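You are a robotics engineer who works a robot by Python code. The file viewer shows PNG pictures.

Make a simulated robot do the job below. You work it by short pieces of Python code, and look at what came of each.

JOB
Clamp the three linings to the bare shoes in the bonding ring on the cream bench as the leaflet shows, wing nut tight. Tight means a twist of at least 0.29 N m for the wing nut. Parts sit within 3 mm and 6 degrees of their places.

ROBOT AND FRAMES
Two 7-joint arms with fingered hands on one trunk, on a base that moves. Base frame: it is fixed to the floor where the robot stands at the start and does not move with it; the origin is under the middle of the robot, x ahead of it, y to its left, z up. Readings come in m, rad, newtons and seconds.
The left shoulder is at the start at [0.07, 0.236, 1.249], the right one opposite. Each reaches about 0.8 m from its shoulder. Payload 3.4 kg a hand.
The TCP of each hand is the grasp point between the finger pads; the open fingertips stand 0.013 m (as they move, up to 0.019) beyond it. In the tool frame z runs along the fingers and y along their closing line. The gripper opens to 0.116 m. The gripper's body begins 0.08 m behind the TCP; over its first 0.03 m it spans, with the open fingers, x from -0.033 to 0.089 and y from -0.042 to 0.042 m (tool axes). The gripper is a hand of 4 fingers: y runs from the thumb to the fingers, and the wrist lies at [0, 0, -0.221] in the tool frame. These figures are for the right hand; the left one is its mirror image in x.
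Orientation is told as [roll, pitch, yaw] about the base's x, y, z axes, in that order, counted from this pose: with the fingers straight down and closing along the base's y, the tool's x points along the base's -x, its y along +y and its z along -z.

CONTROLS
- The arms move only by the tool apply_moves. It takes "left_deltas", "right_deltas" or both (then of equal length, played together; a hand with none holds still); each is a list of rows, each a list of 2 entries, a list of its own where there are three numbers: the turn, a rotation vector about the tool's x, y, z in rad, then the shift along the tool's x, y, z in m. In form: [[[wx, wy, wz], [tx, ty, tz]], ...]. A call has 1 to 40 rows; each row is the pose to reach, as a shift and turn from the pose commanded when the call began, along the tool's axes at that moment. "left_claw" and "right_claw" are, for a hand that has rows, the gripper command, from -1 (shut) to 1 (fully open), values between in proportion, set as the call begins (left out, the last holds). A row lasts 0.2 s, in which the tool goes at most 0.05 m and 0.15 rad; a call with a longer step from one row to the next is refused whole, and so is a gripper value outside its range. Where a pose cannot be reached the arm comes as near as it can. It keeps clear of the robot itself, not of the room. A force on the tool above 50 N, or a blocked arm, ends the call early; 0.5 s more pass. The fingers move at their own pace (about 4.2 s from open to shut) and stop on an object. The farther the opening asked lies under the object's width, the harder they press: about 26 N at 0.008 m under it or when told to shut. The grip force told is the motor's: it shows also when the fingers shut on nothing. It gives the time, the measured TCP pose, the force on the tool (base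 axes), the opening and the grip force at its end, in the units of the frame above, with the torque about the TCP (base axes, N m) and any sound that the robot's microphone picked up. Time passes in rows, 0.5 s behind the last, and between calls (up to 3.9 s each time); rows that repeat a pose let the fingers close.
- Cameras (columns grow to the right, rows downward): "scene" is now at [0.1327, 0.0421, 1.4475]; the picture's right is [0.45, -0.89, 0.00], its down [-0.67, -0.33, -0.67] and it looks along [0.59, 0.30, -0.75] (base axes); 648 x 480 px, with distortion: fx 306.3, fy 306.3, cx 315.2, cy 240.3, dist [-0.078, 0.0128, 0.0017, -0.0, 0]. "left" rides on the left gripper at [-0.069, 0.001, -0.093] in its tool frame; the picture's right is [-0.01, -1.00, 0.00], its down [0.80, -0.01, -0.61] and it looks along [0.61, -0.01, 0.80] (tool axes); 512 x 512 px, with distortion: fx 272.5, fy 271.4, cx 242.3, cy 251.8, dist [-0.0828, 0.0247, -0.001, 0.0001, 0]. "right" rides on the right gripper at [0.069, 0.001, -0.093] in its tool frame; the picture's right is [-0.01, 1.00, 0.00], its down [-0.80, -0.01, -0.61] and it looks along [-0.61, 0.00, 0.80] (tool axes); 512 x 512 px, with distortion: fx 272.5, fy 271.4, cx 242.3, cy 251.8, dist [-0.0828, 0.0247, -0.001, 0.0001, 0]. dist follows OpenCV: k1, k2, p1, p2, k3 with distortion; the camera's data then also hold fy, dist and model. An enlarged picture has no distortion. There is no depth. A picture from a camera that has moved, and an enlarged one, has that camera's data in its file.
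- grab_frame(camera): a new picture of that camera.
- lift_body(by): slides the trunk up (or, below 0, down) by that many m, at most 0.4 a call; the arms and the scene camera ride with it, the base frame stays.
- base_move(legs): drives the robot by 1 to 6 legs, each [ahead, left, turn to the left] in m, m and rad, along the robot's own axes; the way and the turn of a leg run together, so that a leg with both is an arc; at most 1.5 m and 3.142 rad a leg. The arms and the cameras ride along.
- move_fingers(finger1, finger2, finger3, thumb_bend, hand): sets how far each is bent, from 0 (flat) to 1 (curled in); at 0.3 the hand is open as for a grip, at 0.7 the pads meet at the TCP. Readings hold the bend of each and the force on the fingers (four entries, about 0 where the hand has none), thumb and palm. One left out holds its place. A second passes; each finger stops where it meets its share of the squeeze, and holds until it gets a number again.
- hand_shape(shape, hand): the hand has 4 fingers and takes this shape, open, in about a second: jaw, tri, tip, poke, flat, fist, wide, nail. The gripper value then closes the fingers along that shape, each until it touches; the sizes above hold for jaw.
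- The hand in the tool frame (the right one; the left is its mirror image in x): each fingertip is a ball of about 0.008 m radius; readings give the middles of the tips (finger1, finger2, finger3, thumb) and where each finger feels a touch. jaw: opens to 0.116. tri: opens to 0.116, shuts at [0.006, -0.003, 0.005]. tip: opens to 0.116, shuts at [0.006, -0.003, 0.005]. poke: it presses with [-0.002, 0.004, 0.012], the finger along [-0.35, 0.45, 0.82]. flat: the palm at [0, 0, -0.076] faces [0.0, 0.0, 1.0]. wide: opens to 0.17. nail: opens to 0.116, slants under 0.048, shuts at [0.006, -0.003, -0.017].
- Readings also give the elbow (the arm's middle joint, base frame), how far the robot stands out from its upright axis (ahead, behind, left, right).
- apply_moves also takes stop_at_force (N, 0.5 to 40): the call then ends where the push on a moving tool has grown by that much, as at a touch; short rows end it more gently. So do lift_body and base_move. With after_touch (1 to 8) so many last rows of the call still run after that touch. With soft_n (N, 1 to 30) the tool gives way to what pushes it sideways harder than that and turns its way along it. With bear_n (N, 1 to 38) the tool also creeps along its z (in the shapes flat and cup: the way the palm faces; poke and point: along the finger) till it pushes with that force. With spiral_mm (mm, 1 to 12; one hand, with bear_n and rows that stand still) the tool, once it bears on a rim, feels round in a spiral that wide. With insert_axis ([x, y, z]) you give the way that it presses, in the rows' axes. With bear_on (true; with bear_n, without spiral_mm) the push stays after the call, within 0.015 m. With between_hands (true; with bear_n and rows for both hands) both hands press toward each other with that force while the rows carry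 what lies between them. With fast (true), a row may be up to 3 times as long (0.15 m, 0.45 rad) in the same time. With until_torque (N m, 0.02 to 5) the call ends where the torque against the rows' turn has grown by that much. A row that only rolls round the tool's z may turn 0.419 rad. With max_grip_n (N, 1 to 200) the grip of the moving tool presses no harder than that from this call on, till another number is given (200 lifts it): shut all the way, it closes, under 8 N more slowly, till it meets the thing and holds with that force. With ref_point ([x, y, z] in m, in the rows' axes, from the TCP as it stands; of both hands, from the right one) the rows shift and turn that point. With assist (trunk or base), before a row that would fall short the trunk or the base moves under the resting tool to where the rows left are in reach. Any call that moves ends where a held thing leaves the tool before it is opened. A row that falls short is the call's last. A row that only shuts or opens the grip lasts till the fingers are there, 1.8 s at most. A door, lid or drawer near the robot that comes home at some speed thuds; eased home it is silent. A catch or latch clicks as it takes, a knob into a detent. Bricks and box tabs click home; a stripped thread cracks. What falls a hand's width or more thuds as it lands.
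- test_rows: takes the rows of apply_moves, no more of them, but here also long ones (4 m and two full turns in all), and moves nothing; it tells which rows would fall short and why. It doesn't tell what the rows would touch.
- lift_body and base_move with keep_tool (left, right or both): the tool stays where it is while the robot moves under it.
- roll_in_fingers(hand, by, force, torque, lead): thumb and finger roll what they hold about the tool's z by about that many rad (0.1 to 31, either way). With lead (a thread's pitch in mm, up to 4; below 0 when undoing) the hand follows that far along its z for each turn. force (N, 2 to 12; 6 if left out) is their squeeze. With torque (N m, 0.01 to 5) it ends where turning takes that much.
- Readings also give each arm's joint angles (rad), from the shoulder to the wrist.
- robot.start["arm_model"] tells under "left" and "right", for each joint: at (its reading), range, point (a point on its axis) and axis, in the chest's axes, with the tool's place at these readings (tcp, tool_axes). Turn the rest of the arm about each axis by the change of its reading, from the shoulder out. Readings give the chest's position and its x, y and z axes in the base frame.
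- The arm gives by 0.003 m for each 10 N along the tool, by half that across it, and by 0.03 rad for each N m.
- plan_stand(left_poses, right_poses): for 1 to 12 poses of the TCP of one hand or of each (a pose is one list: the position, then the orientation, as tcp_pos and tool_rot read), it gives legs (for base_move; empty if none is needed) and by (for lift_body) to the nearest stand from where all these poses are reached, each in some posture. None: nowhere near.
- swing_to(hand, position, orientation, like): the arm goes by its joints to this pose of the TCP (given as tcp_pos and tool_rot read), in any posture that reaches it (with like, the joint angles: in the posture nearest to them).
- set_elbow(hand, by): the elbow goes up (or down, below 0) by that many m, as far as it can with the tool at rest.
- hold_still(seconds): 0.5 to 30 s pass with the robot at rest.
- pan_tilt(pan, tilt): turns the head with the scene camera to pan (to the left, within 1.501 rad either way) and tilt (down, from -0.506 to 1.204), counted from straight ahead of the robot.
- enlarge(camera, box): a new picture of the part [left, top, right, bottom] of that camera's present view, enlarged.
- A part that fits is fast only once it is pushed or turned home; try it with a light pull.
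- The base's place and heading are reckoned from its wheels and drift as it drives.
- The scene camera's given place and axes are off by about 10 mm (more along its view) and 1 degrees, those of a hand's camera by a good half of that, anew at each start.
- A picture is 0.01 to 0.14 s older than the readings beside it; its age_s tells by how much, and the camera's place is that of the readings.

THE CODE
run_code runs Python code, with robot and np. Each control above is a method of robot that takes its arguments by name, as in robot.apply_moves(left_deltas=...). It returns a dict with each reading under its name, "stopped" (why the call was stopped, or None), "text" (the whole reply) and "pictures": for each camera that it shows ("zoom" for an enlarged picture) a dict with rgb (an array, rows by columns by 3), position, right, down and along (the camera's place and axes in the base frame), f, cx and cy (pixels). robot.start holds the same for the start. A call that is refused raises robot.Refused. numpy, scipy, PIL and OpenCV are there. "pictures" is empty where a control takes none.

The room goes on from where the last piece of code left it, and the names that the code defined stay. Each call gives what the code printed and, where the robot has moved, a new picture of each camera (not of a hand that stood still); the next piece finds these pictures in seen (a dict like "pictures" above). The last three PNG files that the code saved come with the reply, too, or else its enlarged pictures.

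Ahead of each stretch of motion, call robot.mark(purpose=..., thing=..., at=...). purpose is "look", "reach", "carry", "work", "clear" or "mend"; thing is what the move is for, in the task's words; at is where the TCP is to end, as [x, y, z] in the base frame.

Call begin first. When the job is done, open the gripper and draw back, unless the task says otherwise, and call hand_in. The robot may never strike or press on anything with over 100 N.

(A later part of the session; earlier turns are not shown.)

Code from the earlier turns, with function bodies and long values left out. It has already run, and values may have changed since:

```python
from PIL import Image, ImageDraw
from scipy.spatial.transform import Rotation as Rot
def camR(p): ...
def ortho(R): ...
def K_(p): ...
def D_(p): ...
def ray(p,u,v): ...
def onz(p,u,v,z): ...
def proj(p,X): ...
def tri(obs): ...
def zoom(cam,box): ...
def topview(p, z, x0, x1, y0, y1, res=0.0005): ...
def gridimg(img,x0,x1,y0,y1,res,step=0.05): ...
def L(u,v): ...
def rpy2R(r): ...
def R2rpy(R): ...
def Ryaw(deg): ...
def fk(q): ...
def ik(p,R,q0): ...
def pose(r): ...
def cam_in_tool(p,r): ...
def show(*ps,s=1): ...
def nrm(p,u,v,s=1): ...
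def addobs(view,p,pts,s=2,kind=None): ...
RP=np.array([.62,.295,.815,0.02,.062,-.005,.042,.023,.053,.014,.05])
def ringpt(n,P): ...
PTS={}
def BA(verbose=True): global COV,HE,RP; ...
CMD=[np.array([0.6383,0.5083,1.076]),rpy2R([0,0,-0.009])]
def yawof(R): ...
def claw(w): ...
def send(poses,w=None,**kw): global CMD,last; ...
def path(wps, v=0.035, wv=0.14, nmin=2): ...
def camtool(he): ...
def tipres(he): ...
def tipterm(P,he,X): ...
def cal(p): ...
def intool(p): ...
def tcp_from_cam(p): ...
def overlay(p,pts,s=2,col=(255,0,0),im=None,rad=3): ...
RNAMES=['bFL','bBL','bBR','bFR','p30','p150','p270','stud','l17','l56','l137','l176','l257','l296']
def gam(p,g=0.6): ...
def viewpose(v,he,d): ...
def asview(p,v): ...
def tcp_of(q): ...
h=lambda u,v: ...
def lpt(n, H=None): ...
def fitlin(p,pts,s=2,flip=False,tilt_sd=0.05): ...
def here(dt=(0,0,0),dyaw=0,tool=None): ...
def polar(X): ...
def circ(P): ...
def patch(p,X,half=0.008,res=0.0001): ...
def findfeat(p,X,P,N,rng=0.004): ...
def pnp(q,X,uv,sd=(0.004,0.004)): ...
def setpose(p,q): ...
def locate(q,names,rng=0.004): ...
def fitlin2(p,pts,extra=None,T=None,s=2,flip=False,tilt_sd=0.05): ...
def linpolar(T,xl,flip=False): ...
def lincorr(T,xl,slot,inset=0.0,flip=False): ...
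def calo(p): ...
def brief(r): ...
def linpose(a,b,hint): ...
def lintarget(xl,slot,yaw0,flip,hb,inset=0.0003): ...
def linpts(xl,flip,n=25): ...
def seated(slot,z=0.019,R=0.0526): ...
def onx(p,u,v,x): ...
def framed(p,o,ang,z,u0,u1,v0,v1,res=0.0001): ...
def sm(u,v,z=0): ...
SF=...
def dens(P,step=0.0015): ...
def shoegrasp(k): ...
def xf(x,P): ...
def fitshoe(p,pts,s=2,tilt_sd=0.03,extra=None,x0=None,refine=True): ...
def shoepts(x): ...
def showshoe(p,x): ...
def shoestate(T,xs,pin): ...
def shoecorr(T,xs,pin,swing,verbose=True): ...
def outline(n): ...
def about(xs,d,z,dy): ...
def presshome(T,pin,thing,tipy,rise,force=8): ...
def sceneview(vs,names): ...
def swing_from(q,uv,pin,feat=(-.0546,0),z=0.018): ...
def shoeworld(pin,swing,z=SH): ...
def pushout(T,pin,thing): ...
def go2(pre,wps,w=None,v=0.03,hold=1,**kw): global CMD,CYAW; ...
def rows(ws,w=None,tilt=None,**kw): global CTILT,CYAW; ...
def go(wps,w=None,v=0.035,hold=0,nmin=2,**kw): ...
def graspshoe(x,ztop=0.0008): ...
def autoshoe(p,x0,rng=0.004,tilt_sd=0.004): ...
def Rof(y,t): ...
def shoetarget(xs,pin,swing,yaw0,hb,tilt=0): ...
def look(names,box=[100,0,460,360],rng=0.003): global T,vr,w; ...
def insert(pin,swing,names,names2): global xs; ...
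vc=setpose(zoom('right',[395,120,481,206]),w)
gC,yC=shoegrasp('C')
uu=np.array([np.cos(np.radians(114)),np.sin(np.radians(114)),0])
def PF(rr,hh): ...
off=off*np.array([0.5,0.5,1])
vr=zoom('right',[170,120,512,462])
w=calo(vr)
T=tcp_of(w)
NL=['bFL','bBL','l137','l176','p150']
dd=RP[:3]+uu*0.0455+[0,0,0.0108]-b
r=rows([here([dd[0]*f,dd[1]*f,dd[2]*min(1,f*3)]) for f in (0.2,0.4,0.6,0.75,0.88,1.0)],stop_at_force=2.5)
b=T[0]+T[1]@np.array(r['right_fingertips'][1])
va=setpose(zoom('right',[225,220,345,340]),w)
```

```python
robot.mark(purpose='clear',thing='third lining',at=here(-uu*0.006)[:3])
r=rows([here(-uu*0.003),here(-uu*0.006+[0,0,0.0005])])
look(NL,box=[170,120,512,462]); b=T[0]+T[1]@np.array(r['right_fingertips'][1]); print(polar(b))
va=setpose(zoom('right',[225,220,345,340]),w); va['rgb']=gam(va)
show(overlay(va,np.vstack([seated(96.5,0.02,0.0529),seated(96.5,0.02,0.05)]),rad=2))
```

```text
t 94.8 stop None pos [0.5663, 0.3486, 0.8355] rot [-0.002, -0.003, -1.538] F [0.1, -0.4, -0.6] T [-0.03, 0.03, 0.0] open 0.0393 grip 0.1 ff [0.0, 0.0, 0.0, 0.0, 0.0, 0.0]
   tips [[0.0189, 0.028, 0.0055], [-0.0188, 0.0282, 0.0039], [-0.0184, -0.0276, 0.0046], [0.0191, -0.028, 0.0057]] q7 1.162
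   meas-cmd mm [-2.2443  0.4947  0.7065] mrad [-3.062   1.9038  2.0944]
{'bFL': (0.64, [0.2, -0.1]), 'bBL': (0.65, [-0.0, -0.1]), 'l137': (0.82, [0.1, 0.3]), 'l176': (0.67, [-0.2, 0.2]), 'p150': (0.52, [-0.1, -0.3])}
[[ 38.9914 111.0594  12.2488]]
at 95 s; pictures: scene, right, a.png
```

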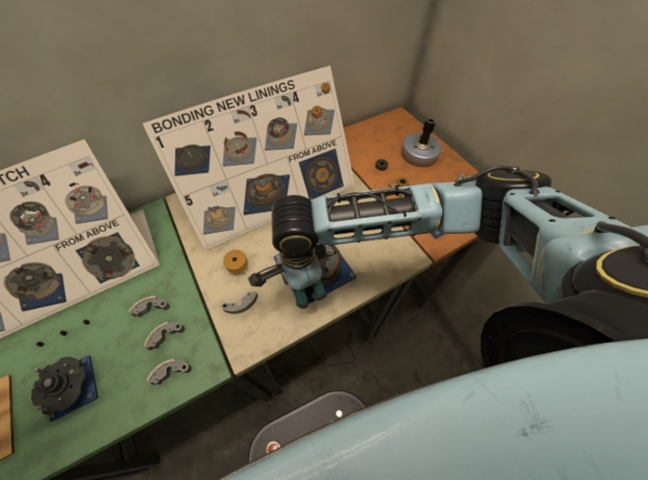

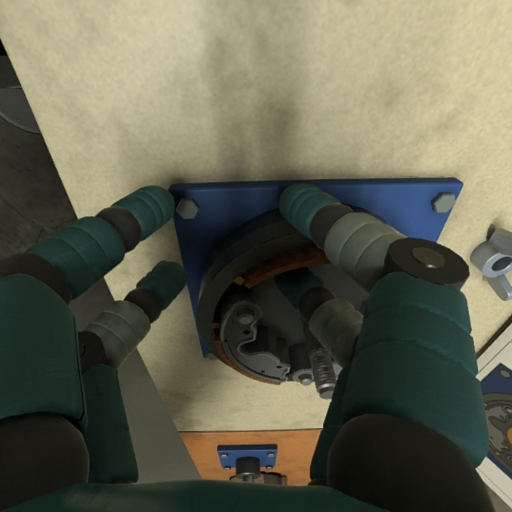

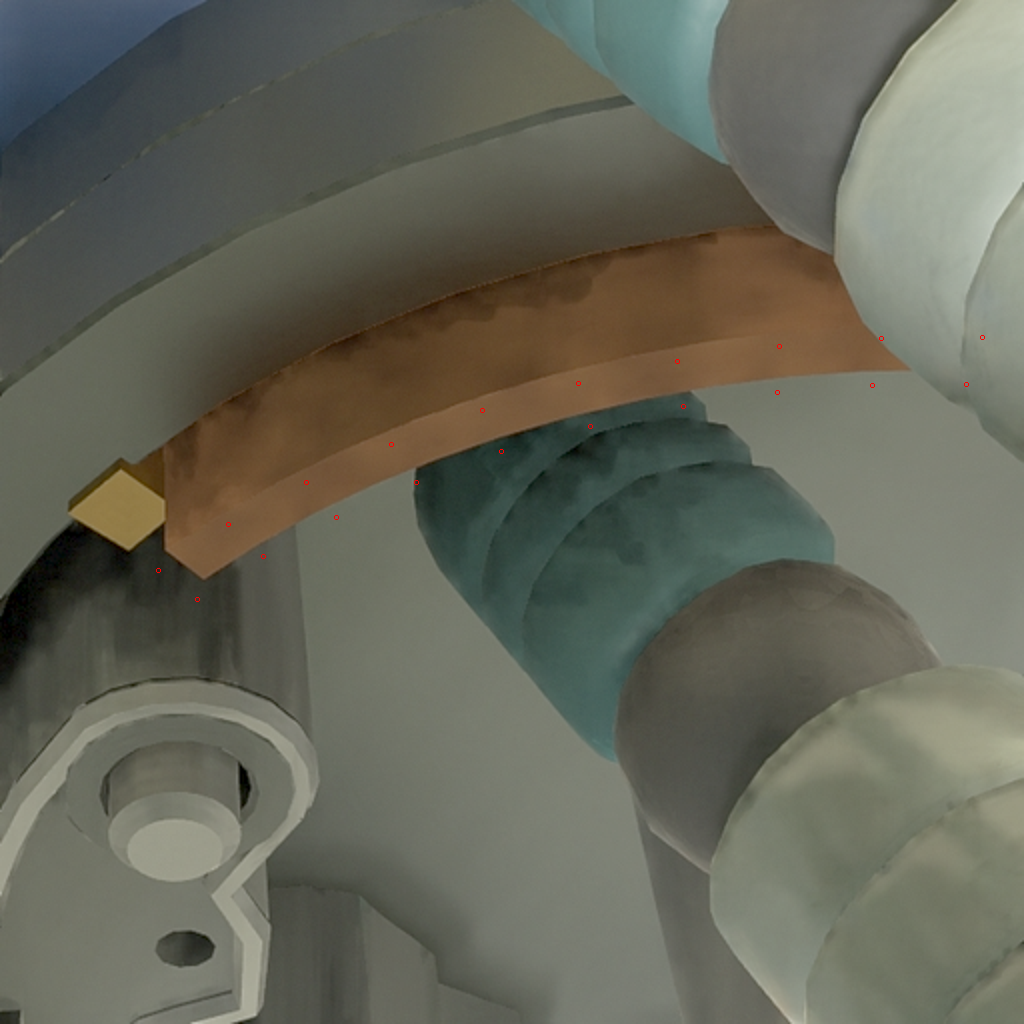

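```python
robot.mark(purpose='reach',thing='third shoe',at=[gC[0],gC[1],0.819])
r=go2([here([0,0,0.006]),here([0,0,0.02])],[[0.574,0.38,0.872,yC],[0.594,0.455,0.87,yC],[gC[0]+0.001,gC[1]-0.001,0.853,yC]],v=0.028)
v40=zoom('right',[110,80,350,320]); vs=zoom('scene',[268,218,368,298]); show(gam(v40),gam(vs),s=2)
x=autoshoe(v40,np.array([0,0,0.034,0,0,0.]),rng=0.005)
xs=graspshoe(x,ztop=0.0004)
```

```text
t 97.2 stop None pos [0.5959, 0.4733, 0.8519] rot [-0.004, -0.004, -1.538] F [-0.3, 0.0, -0.2] T [-0.02, 0.0, 0.0] open 0.039 grip 0.0 ff [0.0, 0.0, 0.1, 0.0, 0.0, 0.0]
   tips [[0.0189, 0.028, 0.0055], [-0.0185, 0.028, 0.0046], [-0.0184, -0.0276, 0.0046], [0.0191, -0.028, 0.0057]] q7 1.244
   meas-cmd mm [-2.1071 -1.1977 -1.1   ] mrad [-4.1249  3.871   2.0894]
scores [0.96 1.24 0.96 0.82]
t mm [ 1.1262  1.6286 34.1451] rot deg [-0.0076 -0.0187  0.28  ] res [ 0.4 -0.  -0.5  0.1  0.1 -0.1  0.1  0.  -0.  -0.1]
t 98.6 stop None pos [0.5964, 0.4756, 0.8223] rot [-0.007, -0.004, -1.546] F [0.0, 0.0, 0.1] T [-0.03, 0.04, -0.02] open 0.0348 grip 0.2 ff [0.0, 0.0, 0.0, 0.0, 0.0, 0.0]
   tips [[0.0192, 0.0246, 0.0053], [-0.0186, 0.0252, 0.004], [-0.0191, -0.0245, 0.0036], [0.0189, -0.0251, 0.0033]] q7 1.22
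   meas-cmd mm [-2.7173  0.1105  2.5451] mrad [-4.1758  6.8965 -1.0291]
scores [0.89 1.1  0.92 0.85]
t mm [-0.9143  0.5004  2.8597] rot deg [-0.0035 -0.006  -0.1551] res [ 0.3  0.2 -0.5 -0.2 -0.1 -0.   0.3  0.1 -0.  -0. ]
t 100.6 stop None pos [0.5969, 0.4754, 0.8197] rot [-0.005, -0.006, -1.546] F [0.48, 0.39, 1.26] T [-0.04, -0.02, -0.01] open 0.0198 grip 6.9 ff [6.0, 7.7, 6.7, 0.1, 6.0, 0.0]
   tips [[0.019, 0.0169, 0.0037], [-0.019, 0.0181, 0.0054], [-0.0195, -0.017, 0.0037], [0.0192, -0.0167, 0.004]] q7 1.22
    {'right_touch': [[0.0222, 0.0118, 0.0035], [-0.0205, 0.0129, 0.0052], [-0.0167, -0.0121, 0.004], [0.017, -0.0119, 0.0038]]}
   meas-cmd mm [-2.5839  0.5413  1.4451] mrad [-6.1246  4.8466 -1.0301]
scores [0.96 1.12 1.03 0.84]
t mm [-1.1166 -0.7135  1.9568] rot deg [ 0.0433 -0.3367 -0.066 ] res [-0.1 -0.1  0.2  0.3  0.3 -0.  -0.4 -0.2  0.1 -0.4]
at 101 s; pictures: scene, right, b.png, a.png
```

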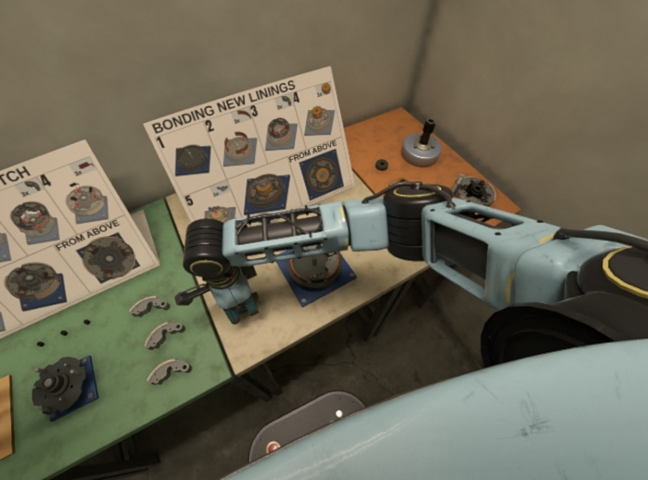

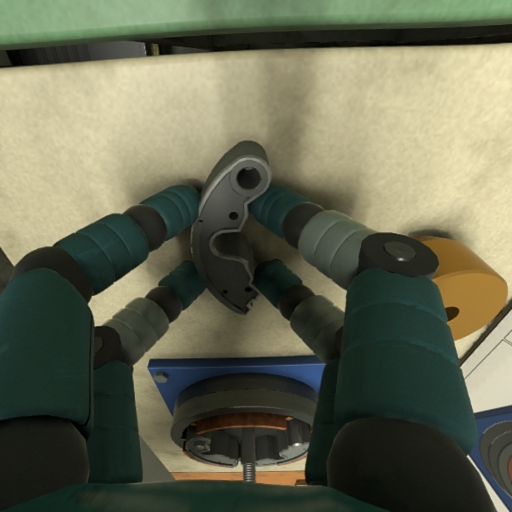

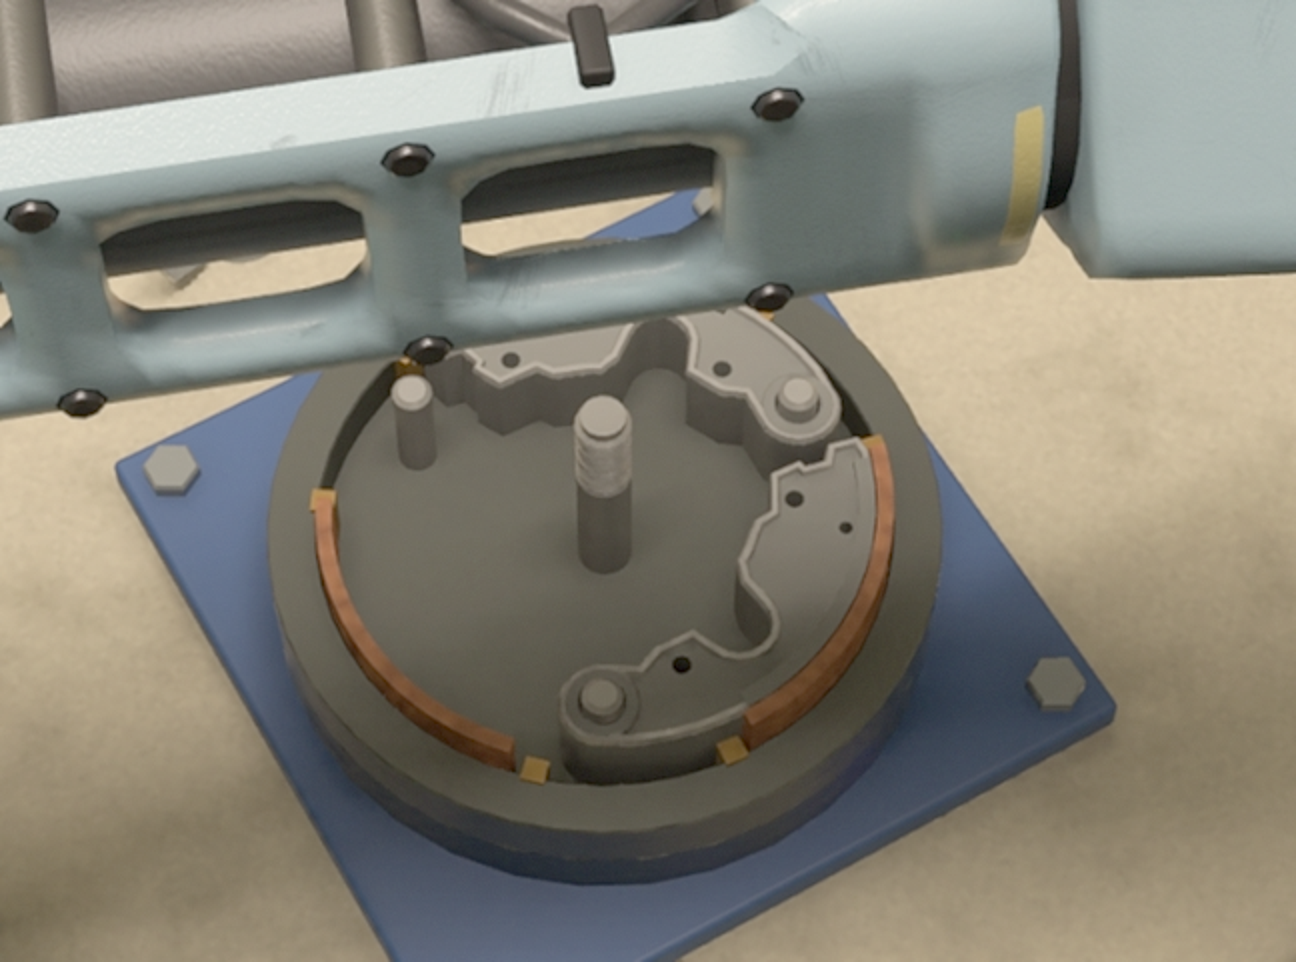

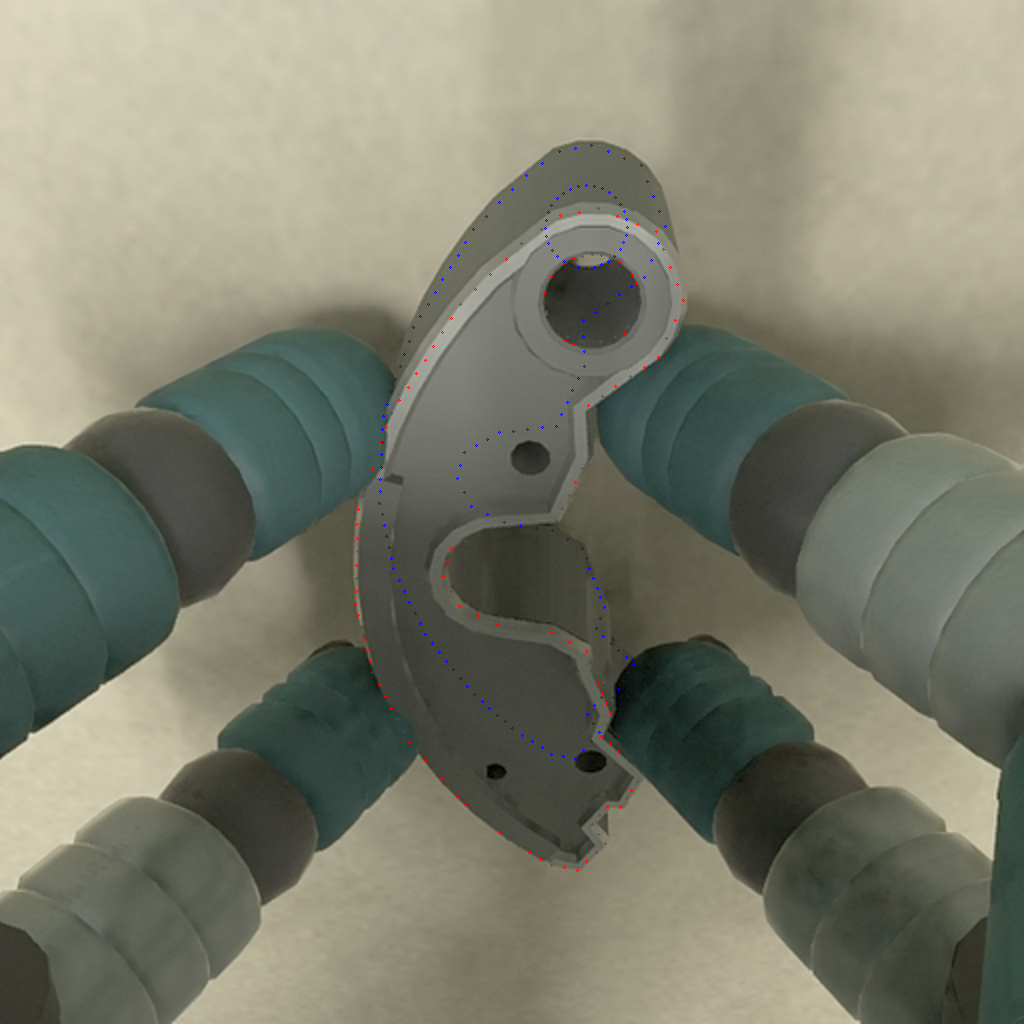

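```python
tg=shoetarget(xs,30,0.6,-185,0.029); print(tg)
wps=[[0.598,0.472,0.855,-92],[0.606,0.41,0.889,-140],[tg[0],tg[1]+0.006,0.886,tg[3]+2],[tg[0]+0.001,tg[1],tg[2],tg[3]]]
def test(wps,v=0.026):
    t0,Rc=CMD; rr=[[Rot.from_matrix(Rc.T@Ryaw(q[3])).as_rotvec().tolist(),(Rc.T@(q[:3]-t0)).tolist()] for q in path(wps,v=v)]
    return robot.test_rows(right_deltas=rr)['text']
print(test(wps))
```

```text
[np.float64(0.6157041478803456), np.float64(0.3278298732790404), np.float64(0.8702252286615904), np.float64(-185.07576419743438)]
every row is in reach
right fingertips at the last pose, as now bent (base frame): [[0.632, 0.309, 0.867], [0.594, 0.312, 0.866], [0.597, 0.346, 0.867], [0.635, 0.343, 0.867]]
at 101 s; pictures: scene
```

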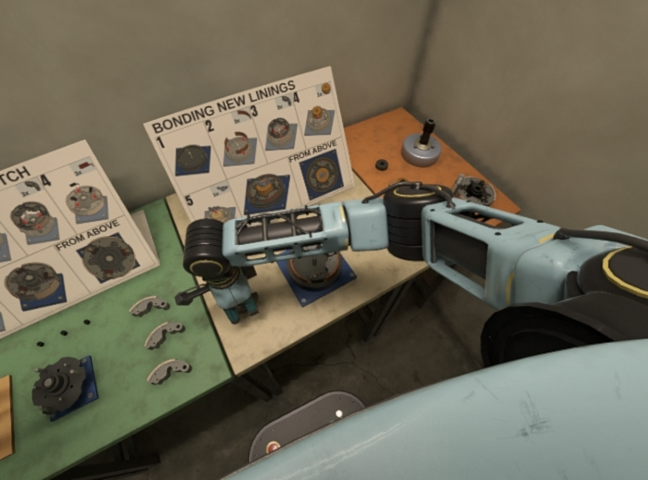

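```python
robot.mark(purpose='carry',thing='third shoe onto its pin',at=[tg[0],tg[1],tg[2]-0.019])
r=go2([here([0,0,0.004])],wps,v=0.024,hold=1)
vb=zoom('right',[110,110,350,350]); vs=zoom('scene',[268,218,368,298])
OFF=np.array([0,-0.001,0])
NC=['bBL','bBR','l17','l56','p270']
show(gam(vb),gam(vs),s=2)
look(NC); print(T[0],R2rpy(T[1])); OFF=T[0]-tcp_of(cal(vr))[0]
xs=autoshoe(vb,xs,rng=0.002,tilt_sd=0.015)
d,dy=shoecorr(T,xs,30,0.5)
show(showshoe(vb,xs),overlay(w,[ringpt(n,RP) for n in RNAMES]),Image.fromarray(gam(vs)).resize((1296,962),Image.BICUBIC))
```

```text
t 104.3 stop None pos [0.6147, 0.3272, 0.8708] rot [0.008, -0.007, 3.052] F [0.5, 0.7, -1.6] T [-0.01, 0.01, 0.02] open 0.0215 grip 10.1 ff [8.4, 9.7, 9.4, 0.0, 8.2, 0.0]
   tips [[0.0186, 0.0159, 0.0043], [-0.0193, 0.0177, 0.004], [-0.0195, -0.017, 0.0037], [0.0192, -0.0167, 0.004]] q7 2.621
    {'right_touch': [[0.0214, 0.0119, 0.0038], [-0.0196, 0.0139, 0.0044], [-0.0172, -0.0114, 0.0035], [0.0163, -0.0118, 0.0033]]}
   meas-cmd mm [-2.0041 -0.6299  0.5748] mrad [-7.3454  7.684  -0.9758]
{'bBL': (1.14, [0.0, -0.1]), 'bBR': (0.87, [-0.0, -0.1]), 'l17': (1.23, [0.0, -0.0]), 'l56': (0.8, [0.0, 0.2]), 'p270': (0.53, [-0.0, -0.0])}
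[0.6151 0.3262 0.8713] [ 0.0061 -0.0066  3.055 ]
scores [0.65 0.68 1.27 1.19]
t mm [-0.7672 -0.7499  1.1666] rot deg [ 0.175   1.0529 -0.0719] res [-0.1  0.6  0.  -1.  -0.2  0.1  0.2  0.3  0.2  1.2]
eye-pin mm bottom [ 0.0266 -1.6977] top [-0.1949 -1.6202] eye height 31.4 tip height 30.6 swing 0.72
  outer r at 32,66,100 deg [np.float64(47.3), np.float64(47.0), np.float64(47.3)] tip to next pin centre 7.8 shift [  0.0604   1.7979 -31.4439] dyaw -0.22
at 104 s; pictures: scene, right, a.png, b.png, c.png
```

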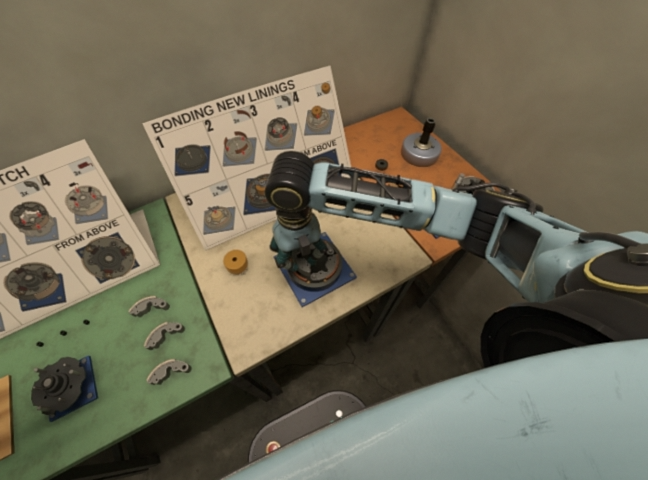

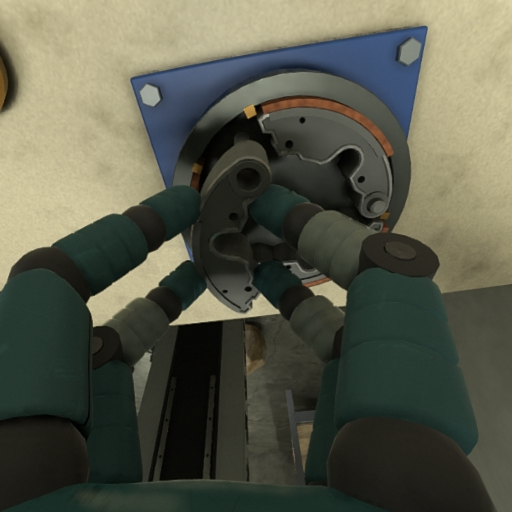

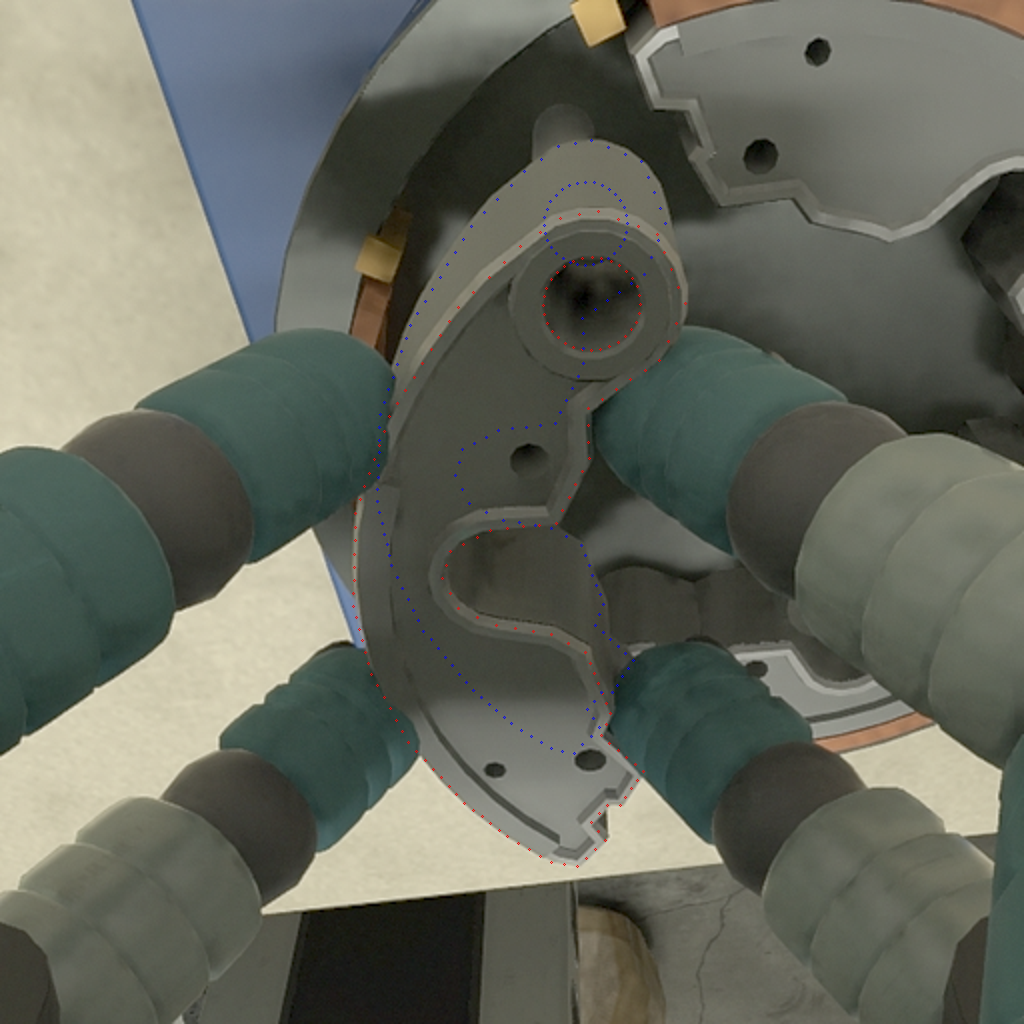

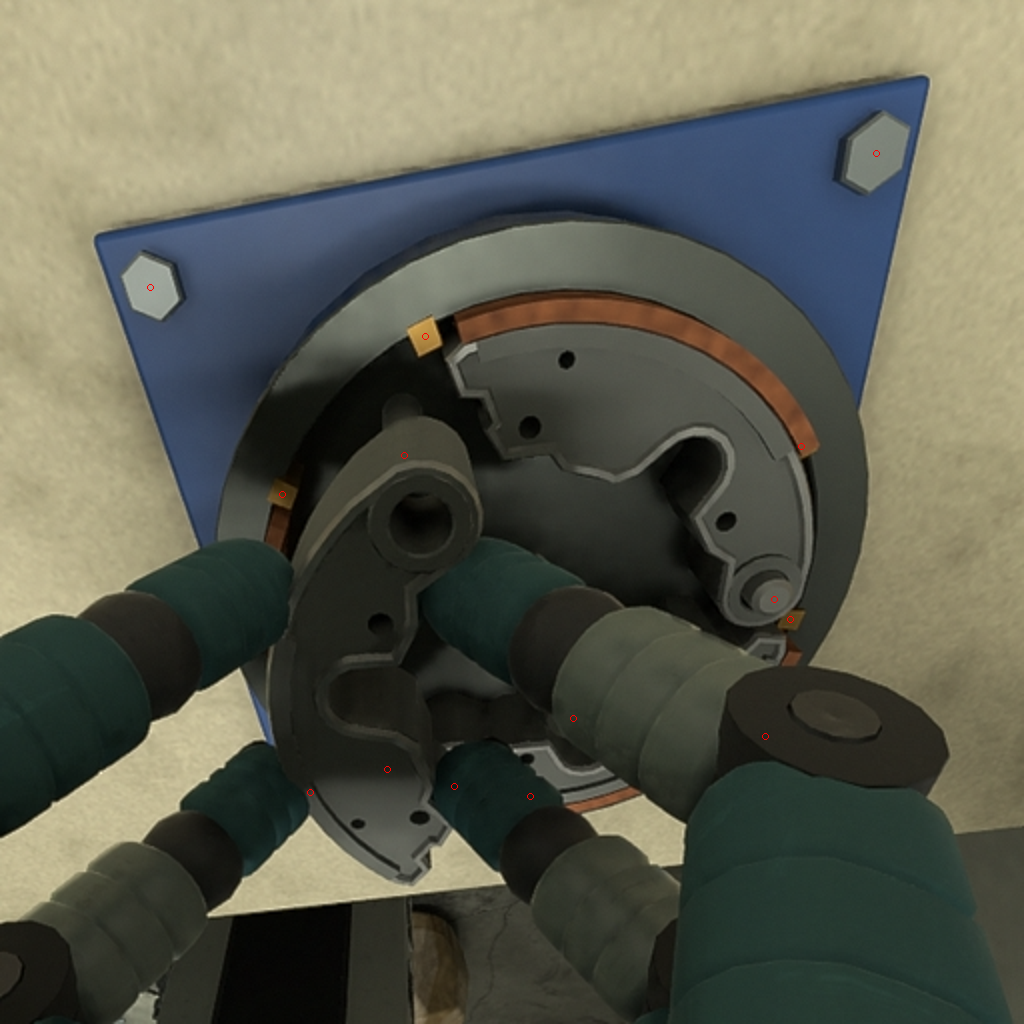

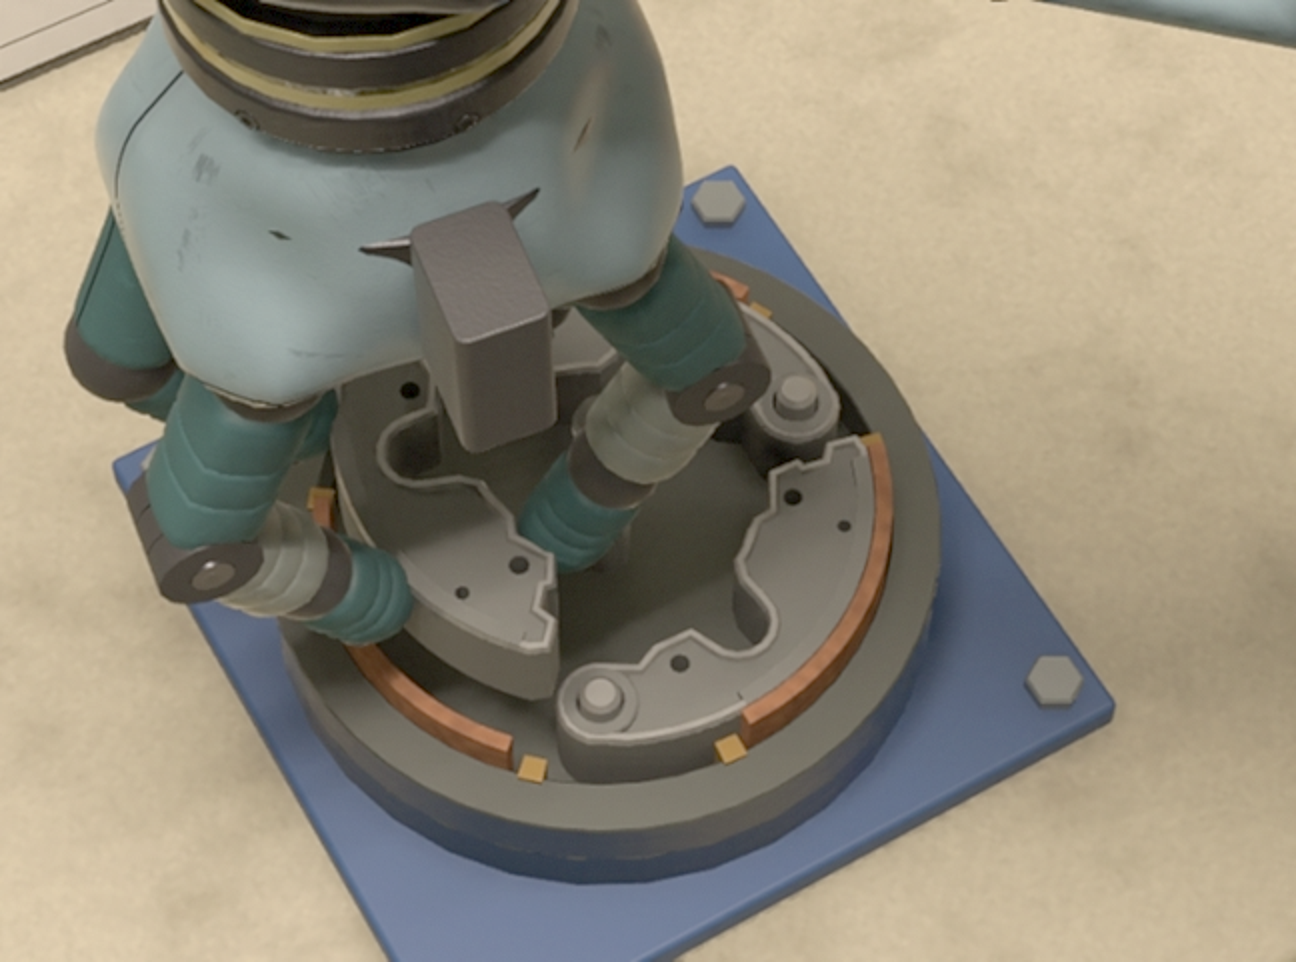

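```python
qs=sceneview(vs,['bBR','bFR','l176','l137','p150','p270'])
sp=dict(h1=(410.5,390.5),h2=(519,565),h3=(462,592.5))
def ex(x): return (proj(qs,T[0]+xf(x,np.array([SF[n][0] for n in sp]))@T[1].T)-((np.array(list(sp.values()))+.5)/2-.5)).ravel()/0.6
print(ex(xs))
xs=fitshoe(vb,dict(hole=(593,304),h1=(529,460),h2=(591,760),h3=(495,770)),tilt_sd=0.015,extra=ex,x0=xs)
shoecorr(T,xs,30,0.4)
r=insert(30,0.4,NC,['bBL','bBR','l17','l56','stud'])
vb=zoom('right',[110,110,350,350]); vs=zoom('scene',[268,218,368,298])
show(showshoe(vb,xs),gam(vs))
```

```text
{'bBR': (0.52, [-0.1, 0.0]), 'bFR': (0.65, [0.1, 0.1]), 'l176': (0.95, [-0.0, -0.1]), 'l137': (0.89, [0.1, -0.1]), 'p150': (0.76, [-0.1, -0.0]), 'p270': (0.5, [0.2, 0.1])}
[-1.23    0.1745 -1.0132 -0.7728 -0.714  -0.4875]
t mm [-0.824  -0.7531  1.3357] rot deg [ 0.0248  0.9299 -0.1073] res [ 0.2  0.6  0.2 -0.8  0.3 -0.1  0.4  0.4  0.   1.1 -1.1  0.9 -0.8 -0.4 -0.5  0. ]
eye-pin mm bottom [-0.0687 -1.7183] top [-0.2446 -1.594 ] eye height 31.2 tip height 30.5 swing 0.76
  outer r at 32,66,100 deg [np.float64(47.2), np.float64(47.0), np.float64(47.4)] tip to next pin centre 7.7 shift [  0.1728   1.8787 -31.2319] dyaw -0.36
t 105.0 stop None pos [0.6146, 0.3304, 0.8672] rot [-0.001, -0.002, 3.043] F [0.5, -0.3, -1.3] T [0.01, 0.01, 0.02] open 0.0215 grip 10.5 ff [8.4, 9.7, 9.3, 0.0, 8.2, 0.0]
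   tips [[0.0186, 0.0159, 0.0043], [-0.0193, 0.0177, 0.004], [-0.0195, -0.017, 0.0037], [0.0192, -0.0167, 0.004]] q7 2.628
    {'right_touch': [[0.021, 0.0122, 0.0042], [-0.0204, 0.013, 0.0056], [-0.0168, -0.0125, 0.0037], [0.0174, -0.0109, 0.0039]]}
   meas-cmd mm [-2.2424  1.0672  2.7067] mrad [ 1.1885  1.8941 -3.7176]
{'bBL': (1.1, [0.2, 0.0]), 'bBR': (0.83, [0.0, -0.1]), 'l17': (1.17, [-0.1, -0.2]), 'l56': (0.65, [-0.1, 0.2]), 'p270': (0.51, [-0.1, 0.1])}
eye-pin mm bottom [-0.2973  0.5417] top [-0.5361  0.5474] eye height 26.1 tip height 25.2 swing 0.31
  outer r at 32,66,100 deg [np.float64(49.3), np.float64(49.5), np.float64(49.5)] tip to next pin centre 10.0 shift [  0.3272  -0.5908 -26.0885] dyaw 0.09
CMD reset
t 107.7 stop stopped in row 10 (right hand): the force on the tool changed by as much as was asked; the commanded pose now lies on the row's line, as far along as the tool got pos [0.6142, 0.3282, 0.8504] rot [-0.003, -0.004, 3.043] F [0.0, 0.0, -0.5] T [0.01, 0.01, 0.02] open 0.0221 grip 9.5 ff [8.3, 10.5, 10.7, 0.0, 8.8, 0.2]
   tips [[0.0186, 0.0159, 0.0043], [-0.0193, 0.0177, 0.004], [-0.0195, -0.017, 0.0037], [0.0184, -0.0165, 0.0029]] q7 2.611
    {'right_touch': [[0.0207, 0.0121, 0.0041], [-0.0217, 0.0126, 0.0039], [-0.017, -0.0116, 0.0037], [0.0158, -0.0121, 0.0042]]}
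   meas-cmd mm [0. 0. 0.] mrad [ 3.3699  3.6937 -5.0229]
{'bBL': (1.05, [0.1, 0.1]), 'bBR': (0.76, [-0.0, -0.3]), 'l17': (1.21, [0.6, -0.1]), 'l56': (0.55, [-0.1, 2.6]), 'stud': (0.38, [-0.7, 0.0])}
eye-pin mm bottom [ 0.3445 -0.1906] top [ 0.0517 -0.1269] eye height 10.5 tip height 9.4 swing 0.29
  outer r at 32,66,100 deg [np.float64(48.9), np.float64(48.7), np.float64(48.6)] tip to next pin centre 9.6 shift [ -0.3065   0.1228 -10.4844] dyaw 0.11
at 108 s; pictures: scene, right, a.png, b.png
```

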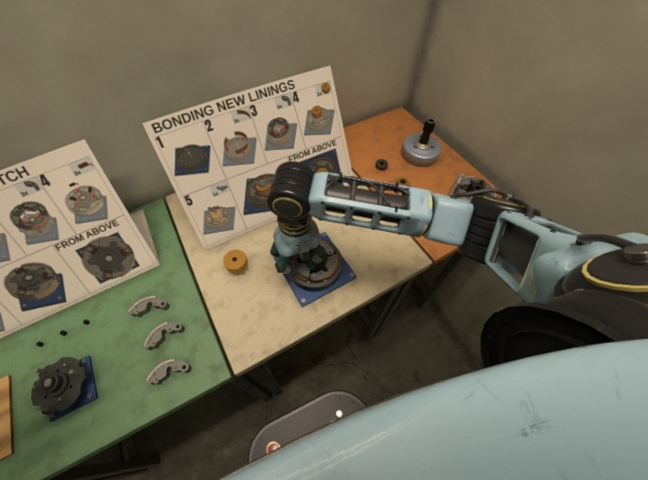

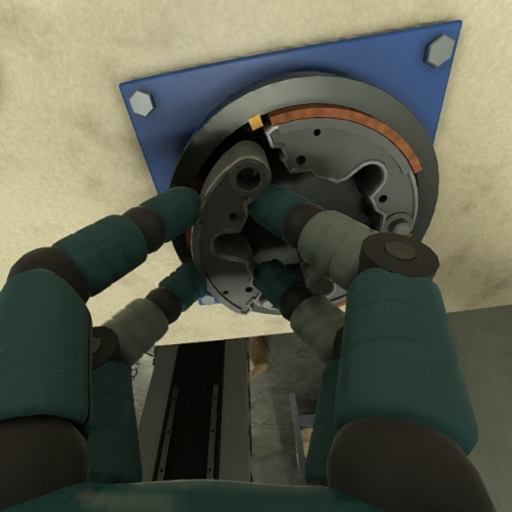

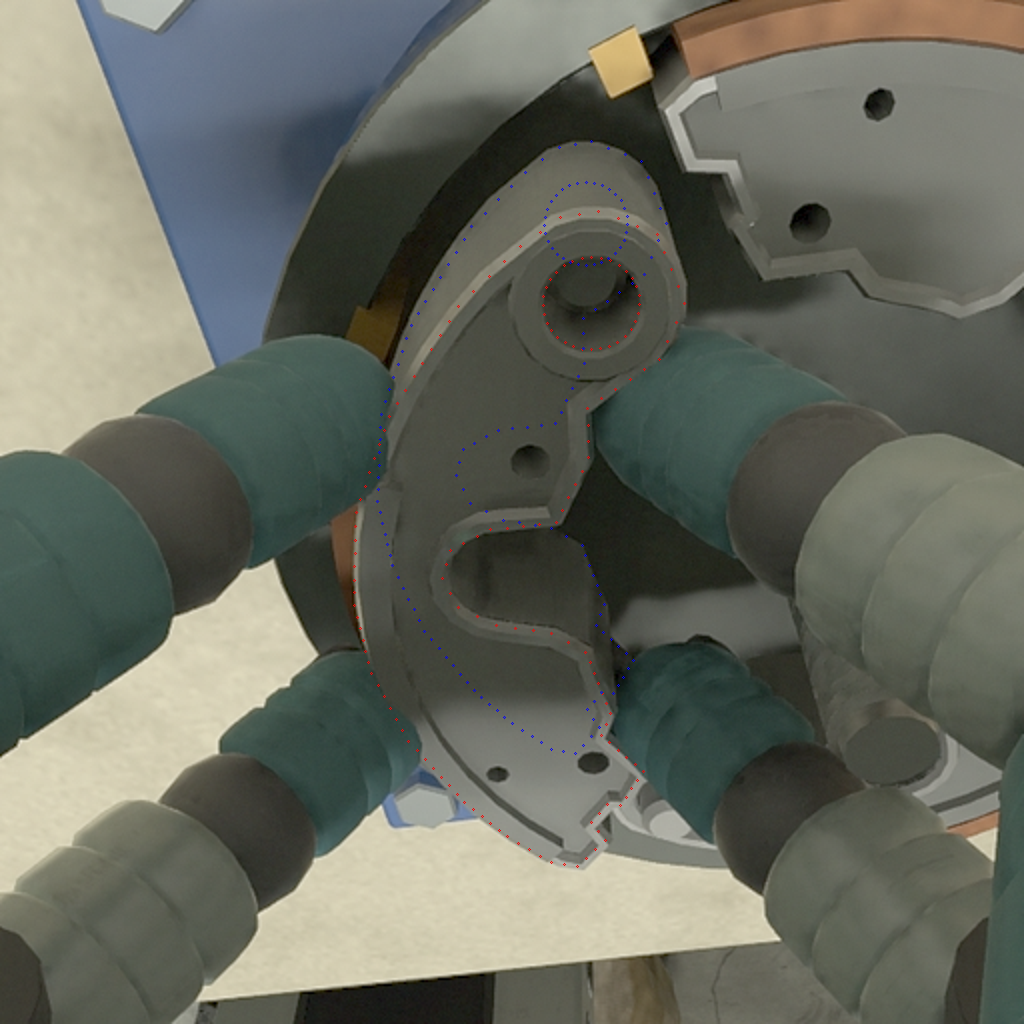

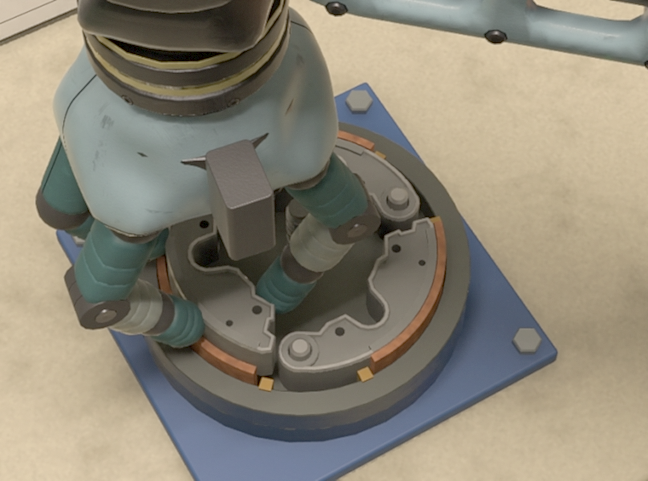

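```python
robot.mark(purpose='clear',thing='third shoe',at=here()[:3])
r=rows([here([0,0,0.0003])],w=0.028)
look(['bBL','bBR','l17','p30','stud'],box=[110,0,470,360]); print(polar(T[0]))
vb=zoom('right',[110,110,350,350]); vs=zoom('scene',[268,218,368,298])
show(gam(vb),gam(vs),s=2)
x=autoshoe(vb,xs+[0,0,0.006,0,0,0],tilt_sd=0.1); shoecorr(T,x,30,0)
```

```text
t 108.5 stop None pos [0.6136, 0.329, 0.8502] rot [-0.001, -0.002, 3.043] F [-0.2, -0.3, 1.4] T [0.0, 0.06, 0.03] open 0.0263 grip 0.0 ff [0.1, 0.0, 0.1, 0.1, 0.1, 0.0]
   tips [[0.019, 0.0188, 0.0032], [-0.0188, 0.0207, 0.0051], [-0.019, -0.0196, 0.0044], [0.019, -0.0189, 0.0038]] q7 2.613
   meas-cmd mm [-0.6  0.8 -0.5] mrad [ 1.1873  1.8948 -5.0179]
{'bBL': (1.09, [-0.3, 0.3]), 'bBR': (0.79, [0.3, -0.0]), 'l17': (1.19, [0.1, 0.1]), 'p30': (0.67, [0.3, 0.1]), 'stud': (0.4, [-2.7, -2.5])}
[[33.9281 78.8389 30.1102]]
scores [0.72 0.89 1.2  1.12]
t mm [-1.2667  0.0423 13.239 ] rot deg [-0.3236 -0.9015 -1.1666] res [ 0.  -0.5  0.1  0.6 -0.9  0.1  0.8 -0.2 -0.1 -0.2]
eye-pin mm bottom [-1.2255 -0.3742] top [-0.9148 -0.2715] eye height -2.9 tip height -1.7 swing 1.33
  outer r at 32,66,100 deg [np.float64(47.6), np.float64(48.2), np.float64(48.7)] tip to next pin centre 7.6 shift [1.434  1.0186 2.853 ] dyaw -1.33
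at 108 s; pictures: scene, right, a.png, b.png
```

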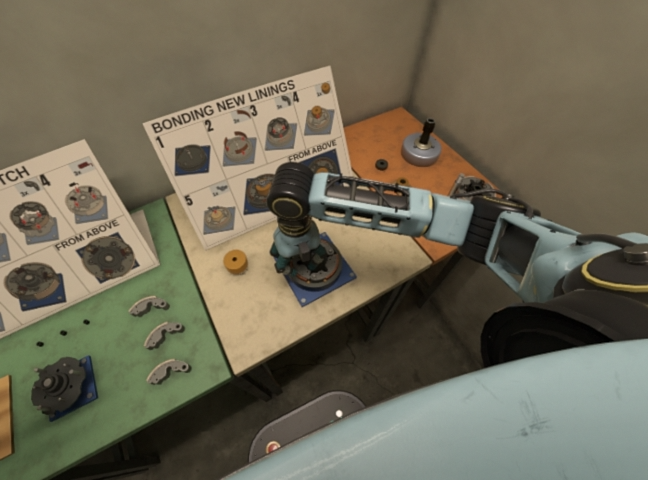

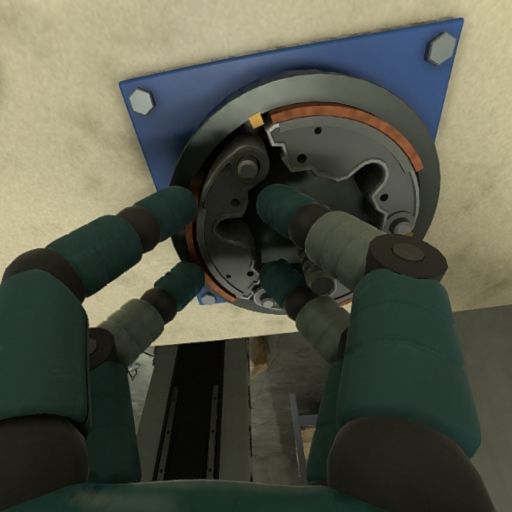

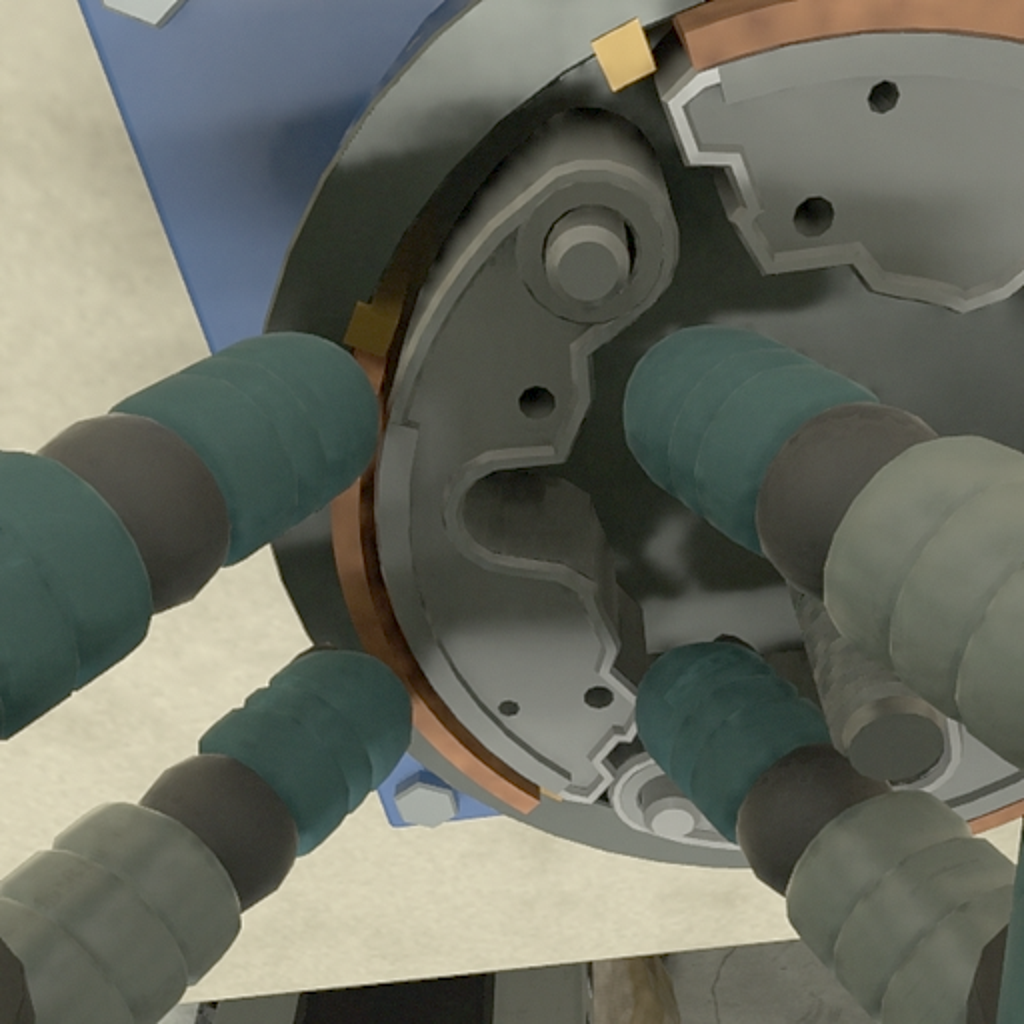

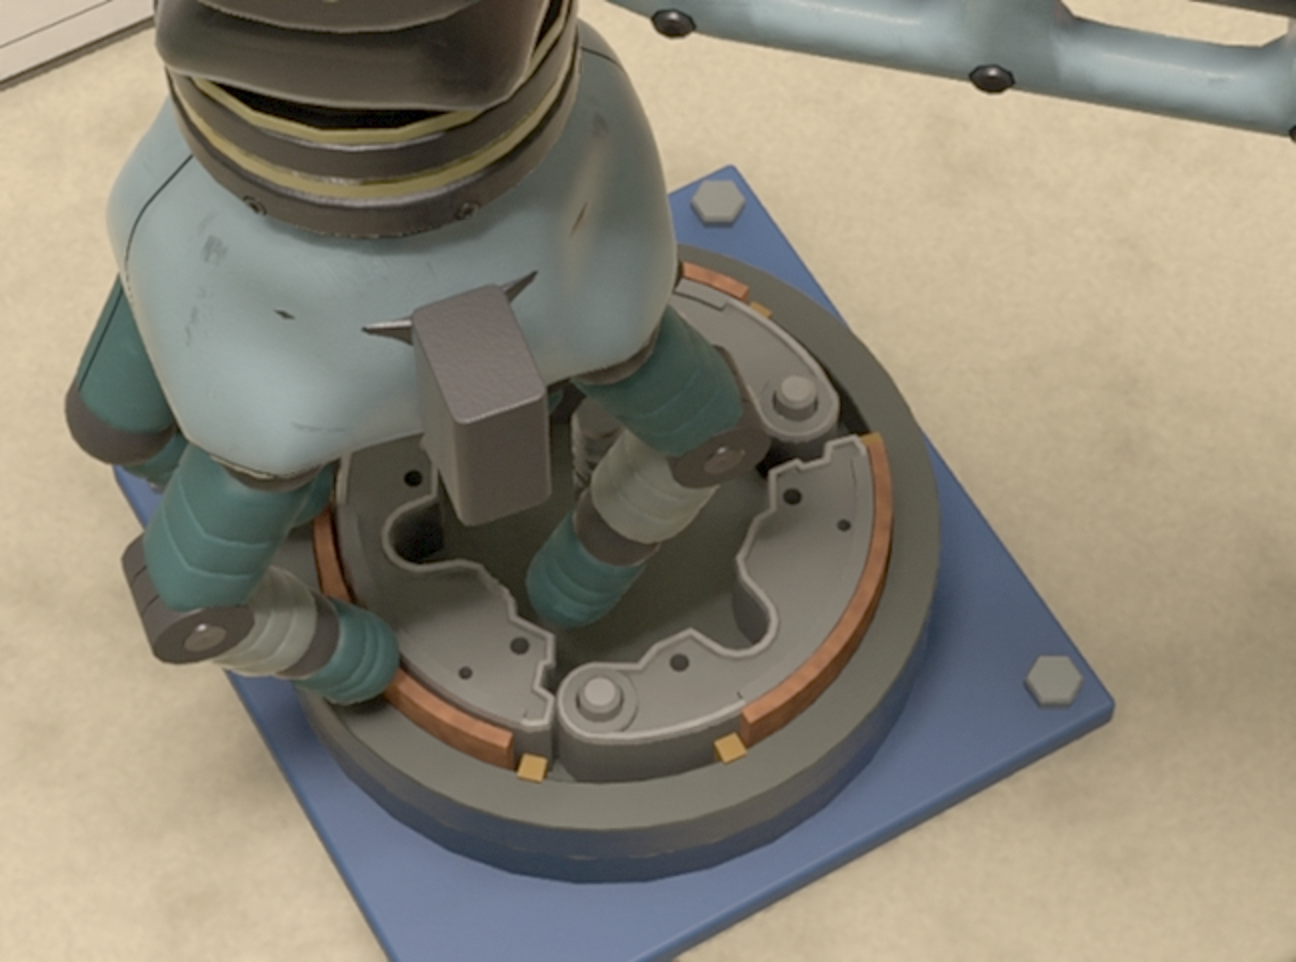

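```python
c=PTS['cone']; print(c)
robot.mark(purpose='reach',thing='cone',at=[c[0],c[1],c[2]-0.003])
r=go2([here([0,0,0.005]),here([0,0.002,0.018])],[[0.63,0.365,0.887,-168],[0.68,0.44,0.886,-122],[c[0]+0.001,c[1],0.866,-110]],w=0.056,v=0.028)
vb=zoom('right',[110,80,350,320]); vs=zoom('scene',[268,218,368,298]); show(gam(vb),gam(vs),s=2)
```

```text
[0.6927 0.4517 0.8335]
t 111.5 stop None pos [0.6942, 0.4524, 0.8644] rot [-0.004, -0.003, -1.917] F [-0.6, 0.3, -0.5] T [0.0, 0.02, -0.01] open 0.0554 grip 0.0 ff [0.0, 0.0, 0.0, 0.0, 0.0, 0.1]
   tips [[0.0189, 0.0354, 0.0038], [-0.0187, 0.0355, 0.005], [-0.019, -0.0361, 0.0055], [0.0184, -0.0351, 0.0059]] q7 1.306
   meas-cmd mm [ 0.5228  0.7219 -1.6   ] mrad [-1.4578  4.7827  2.8562]
at 111 s; pictures: scene, right, a.png, b.png
```

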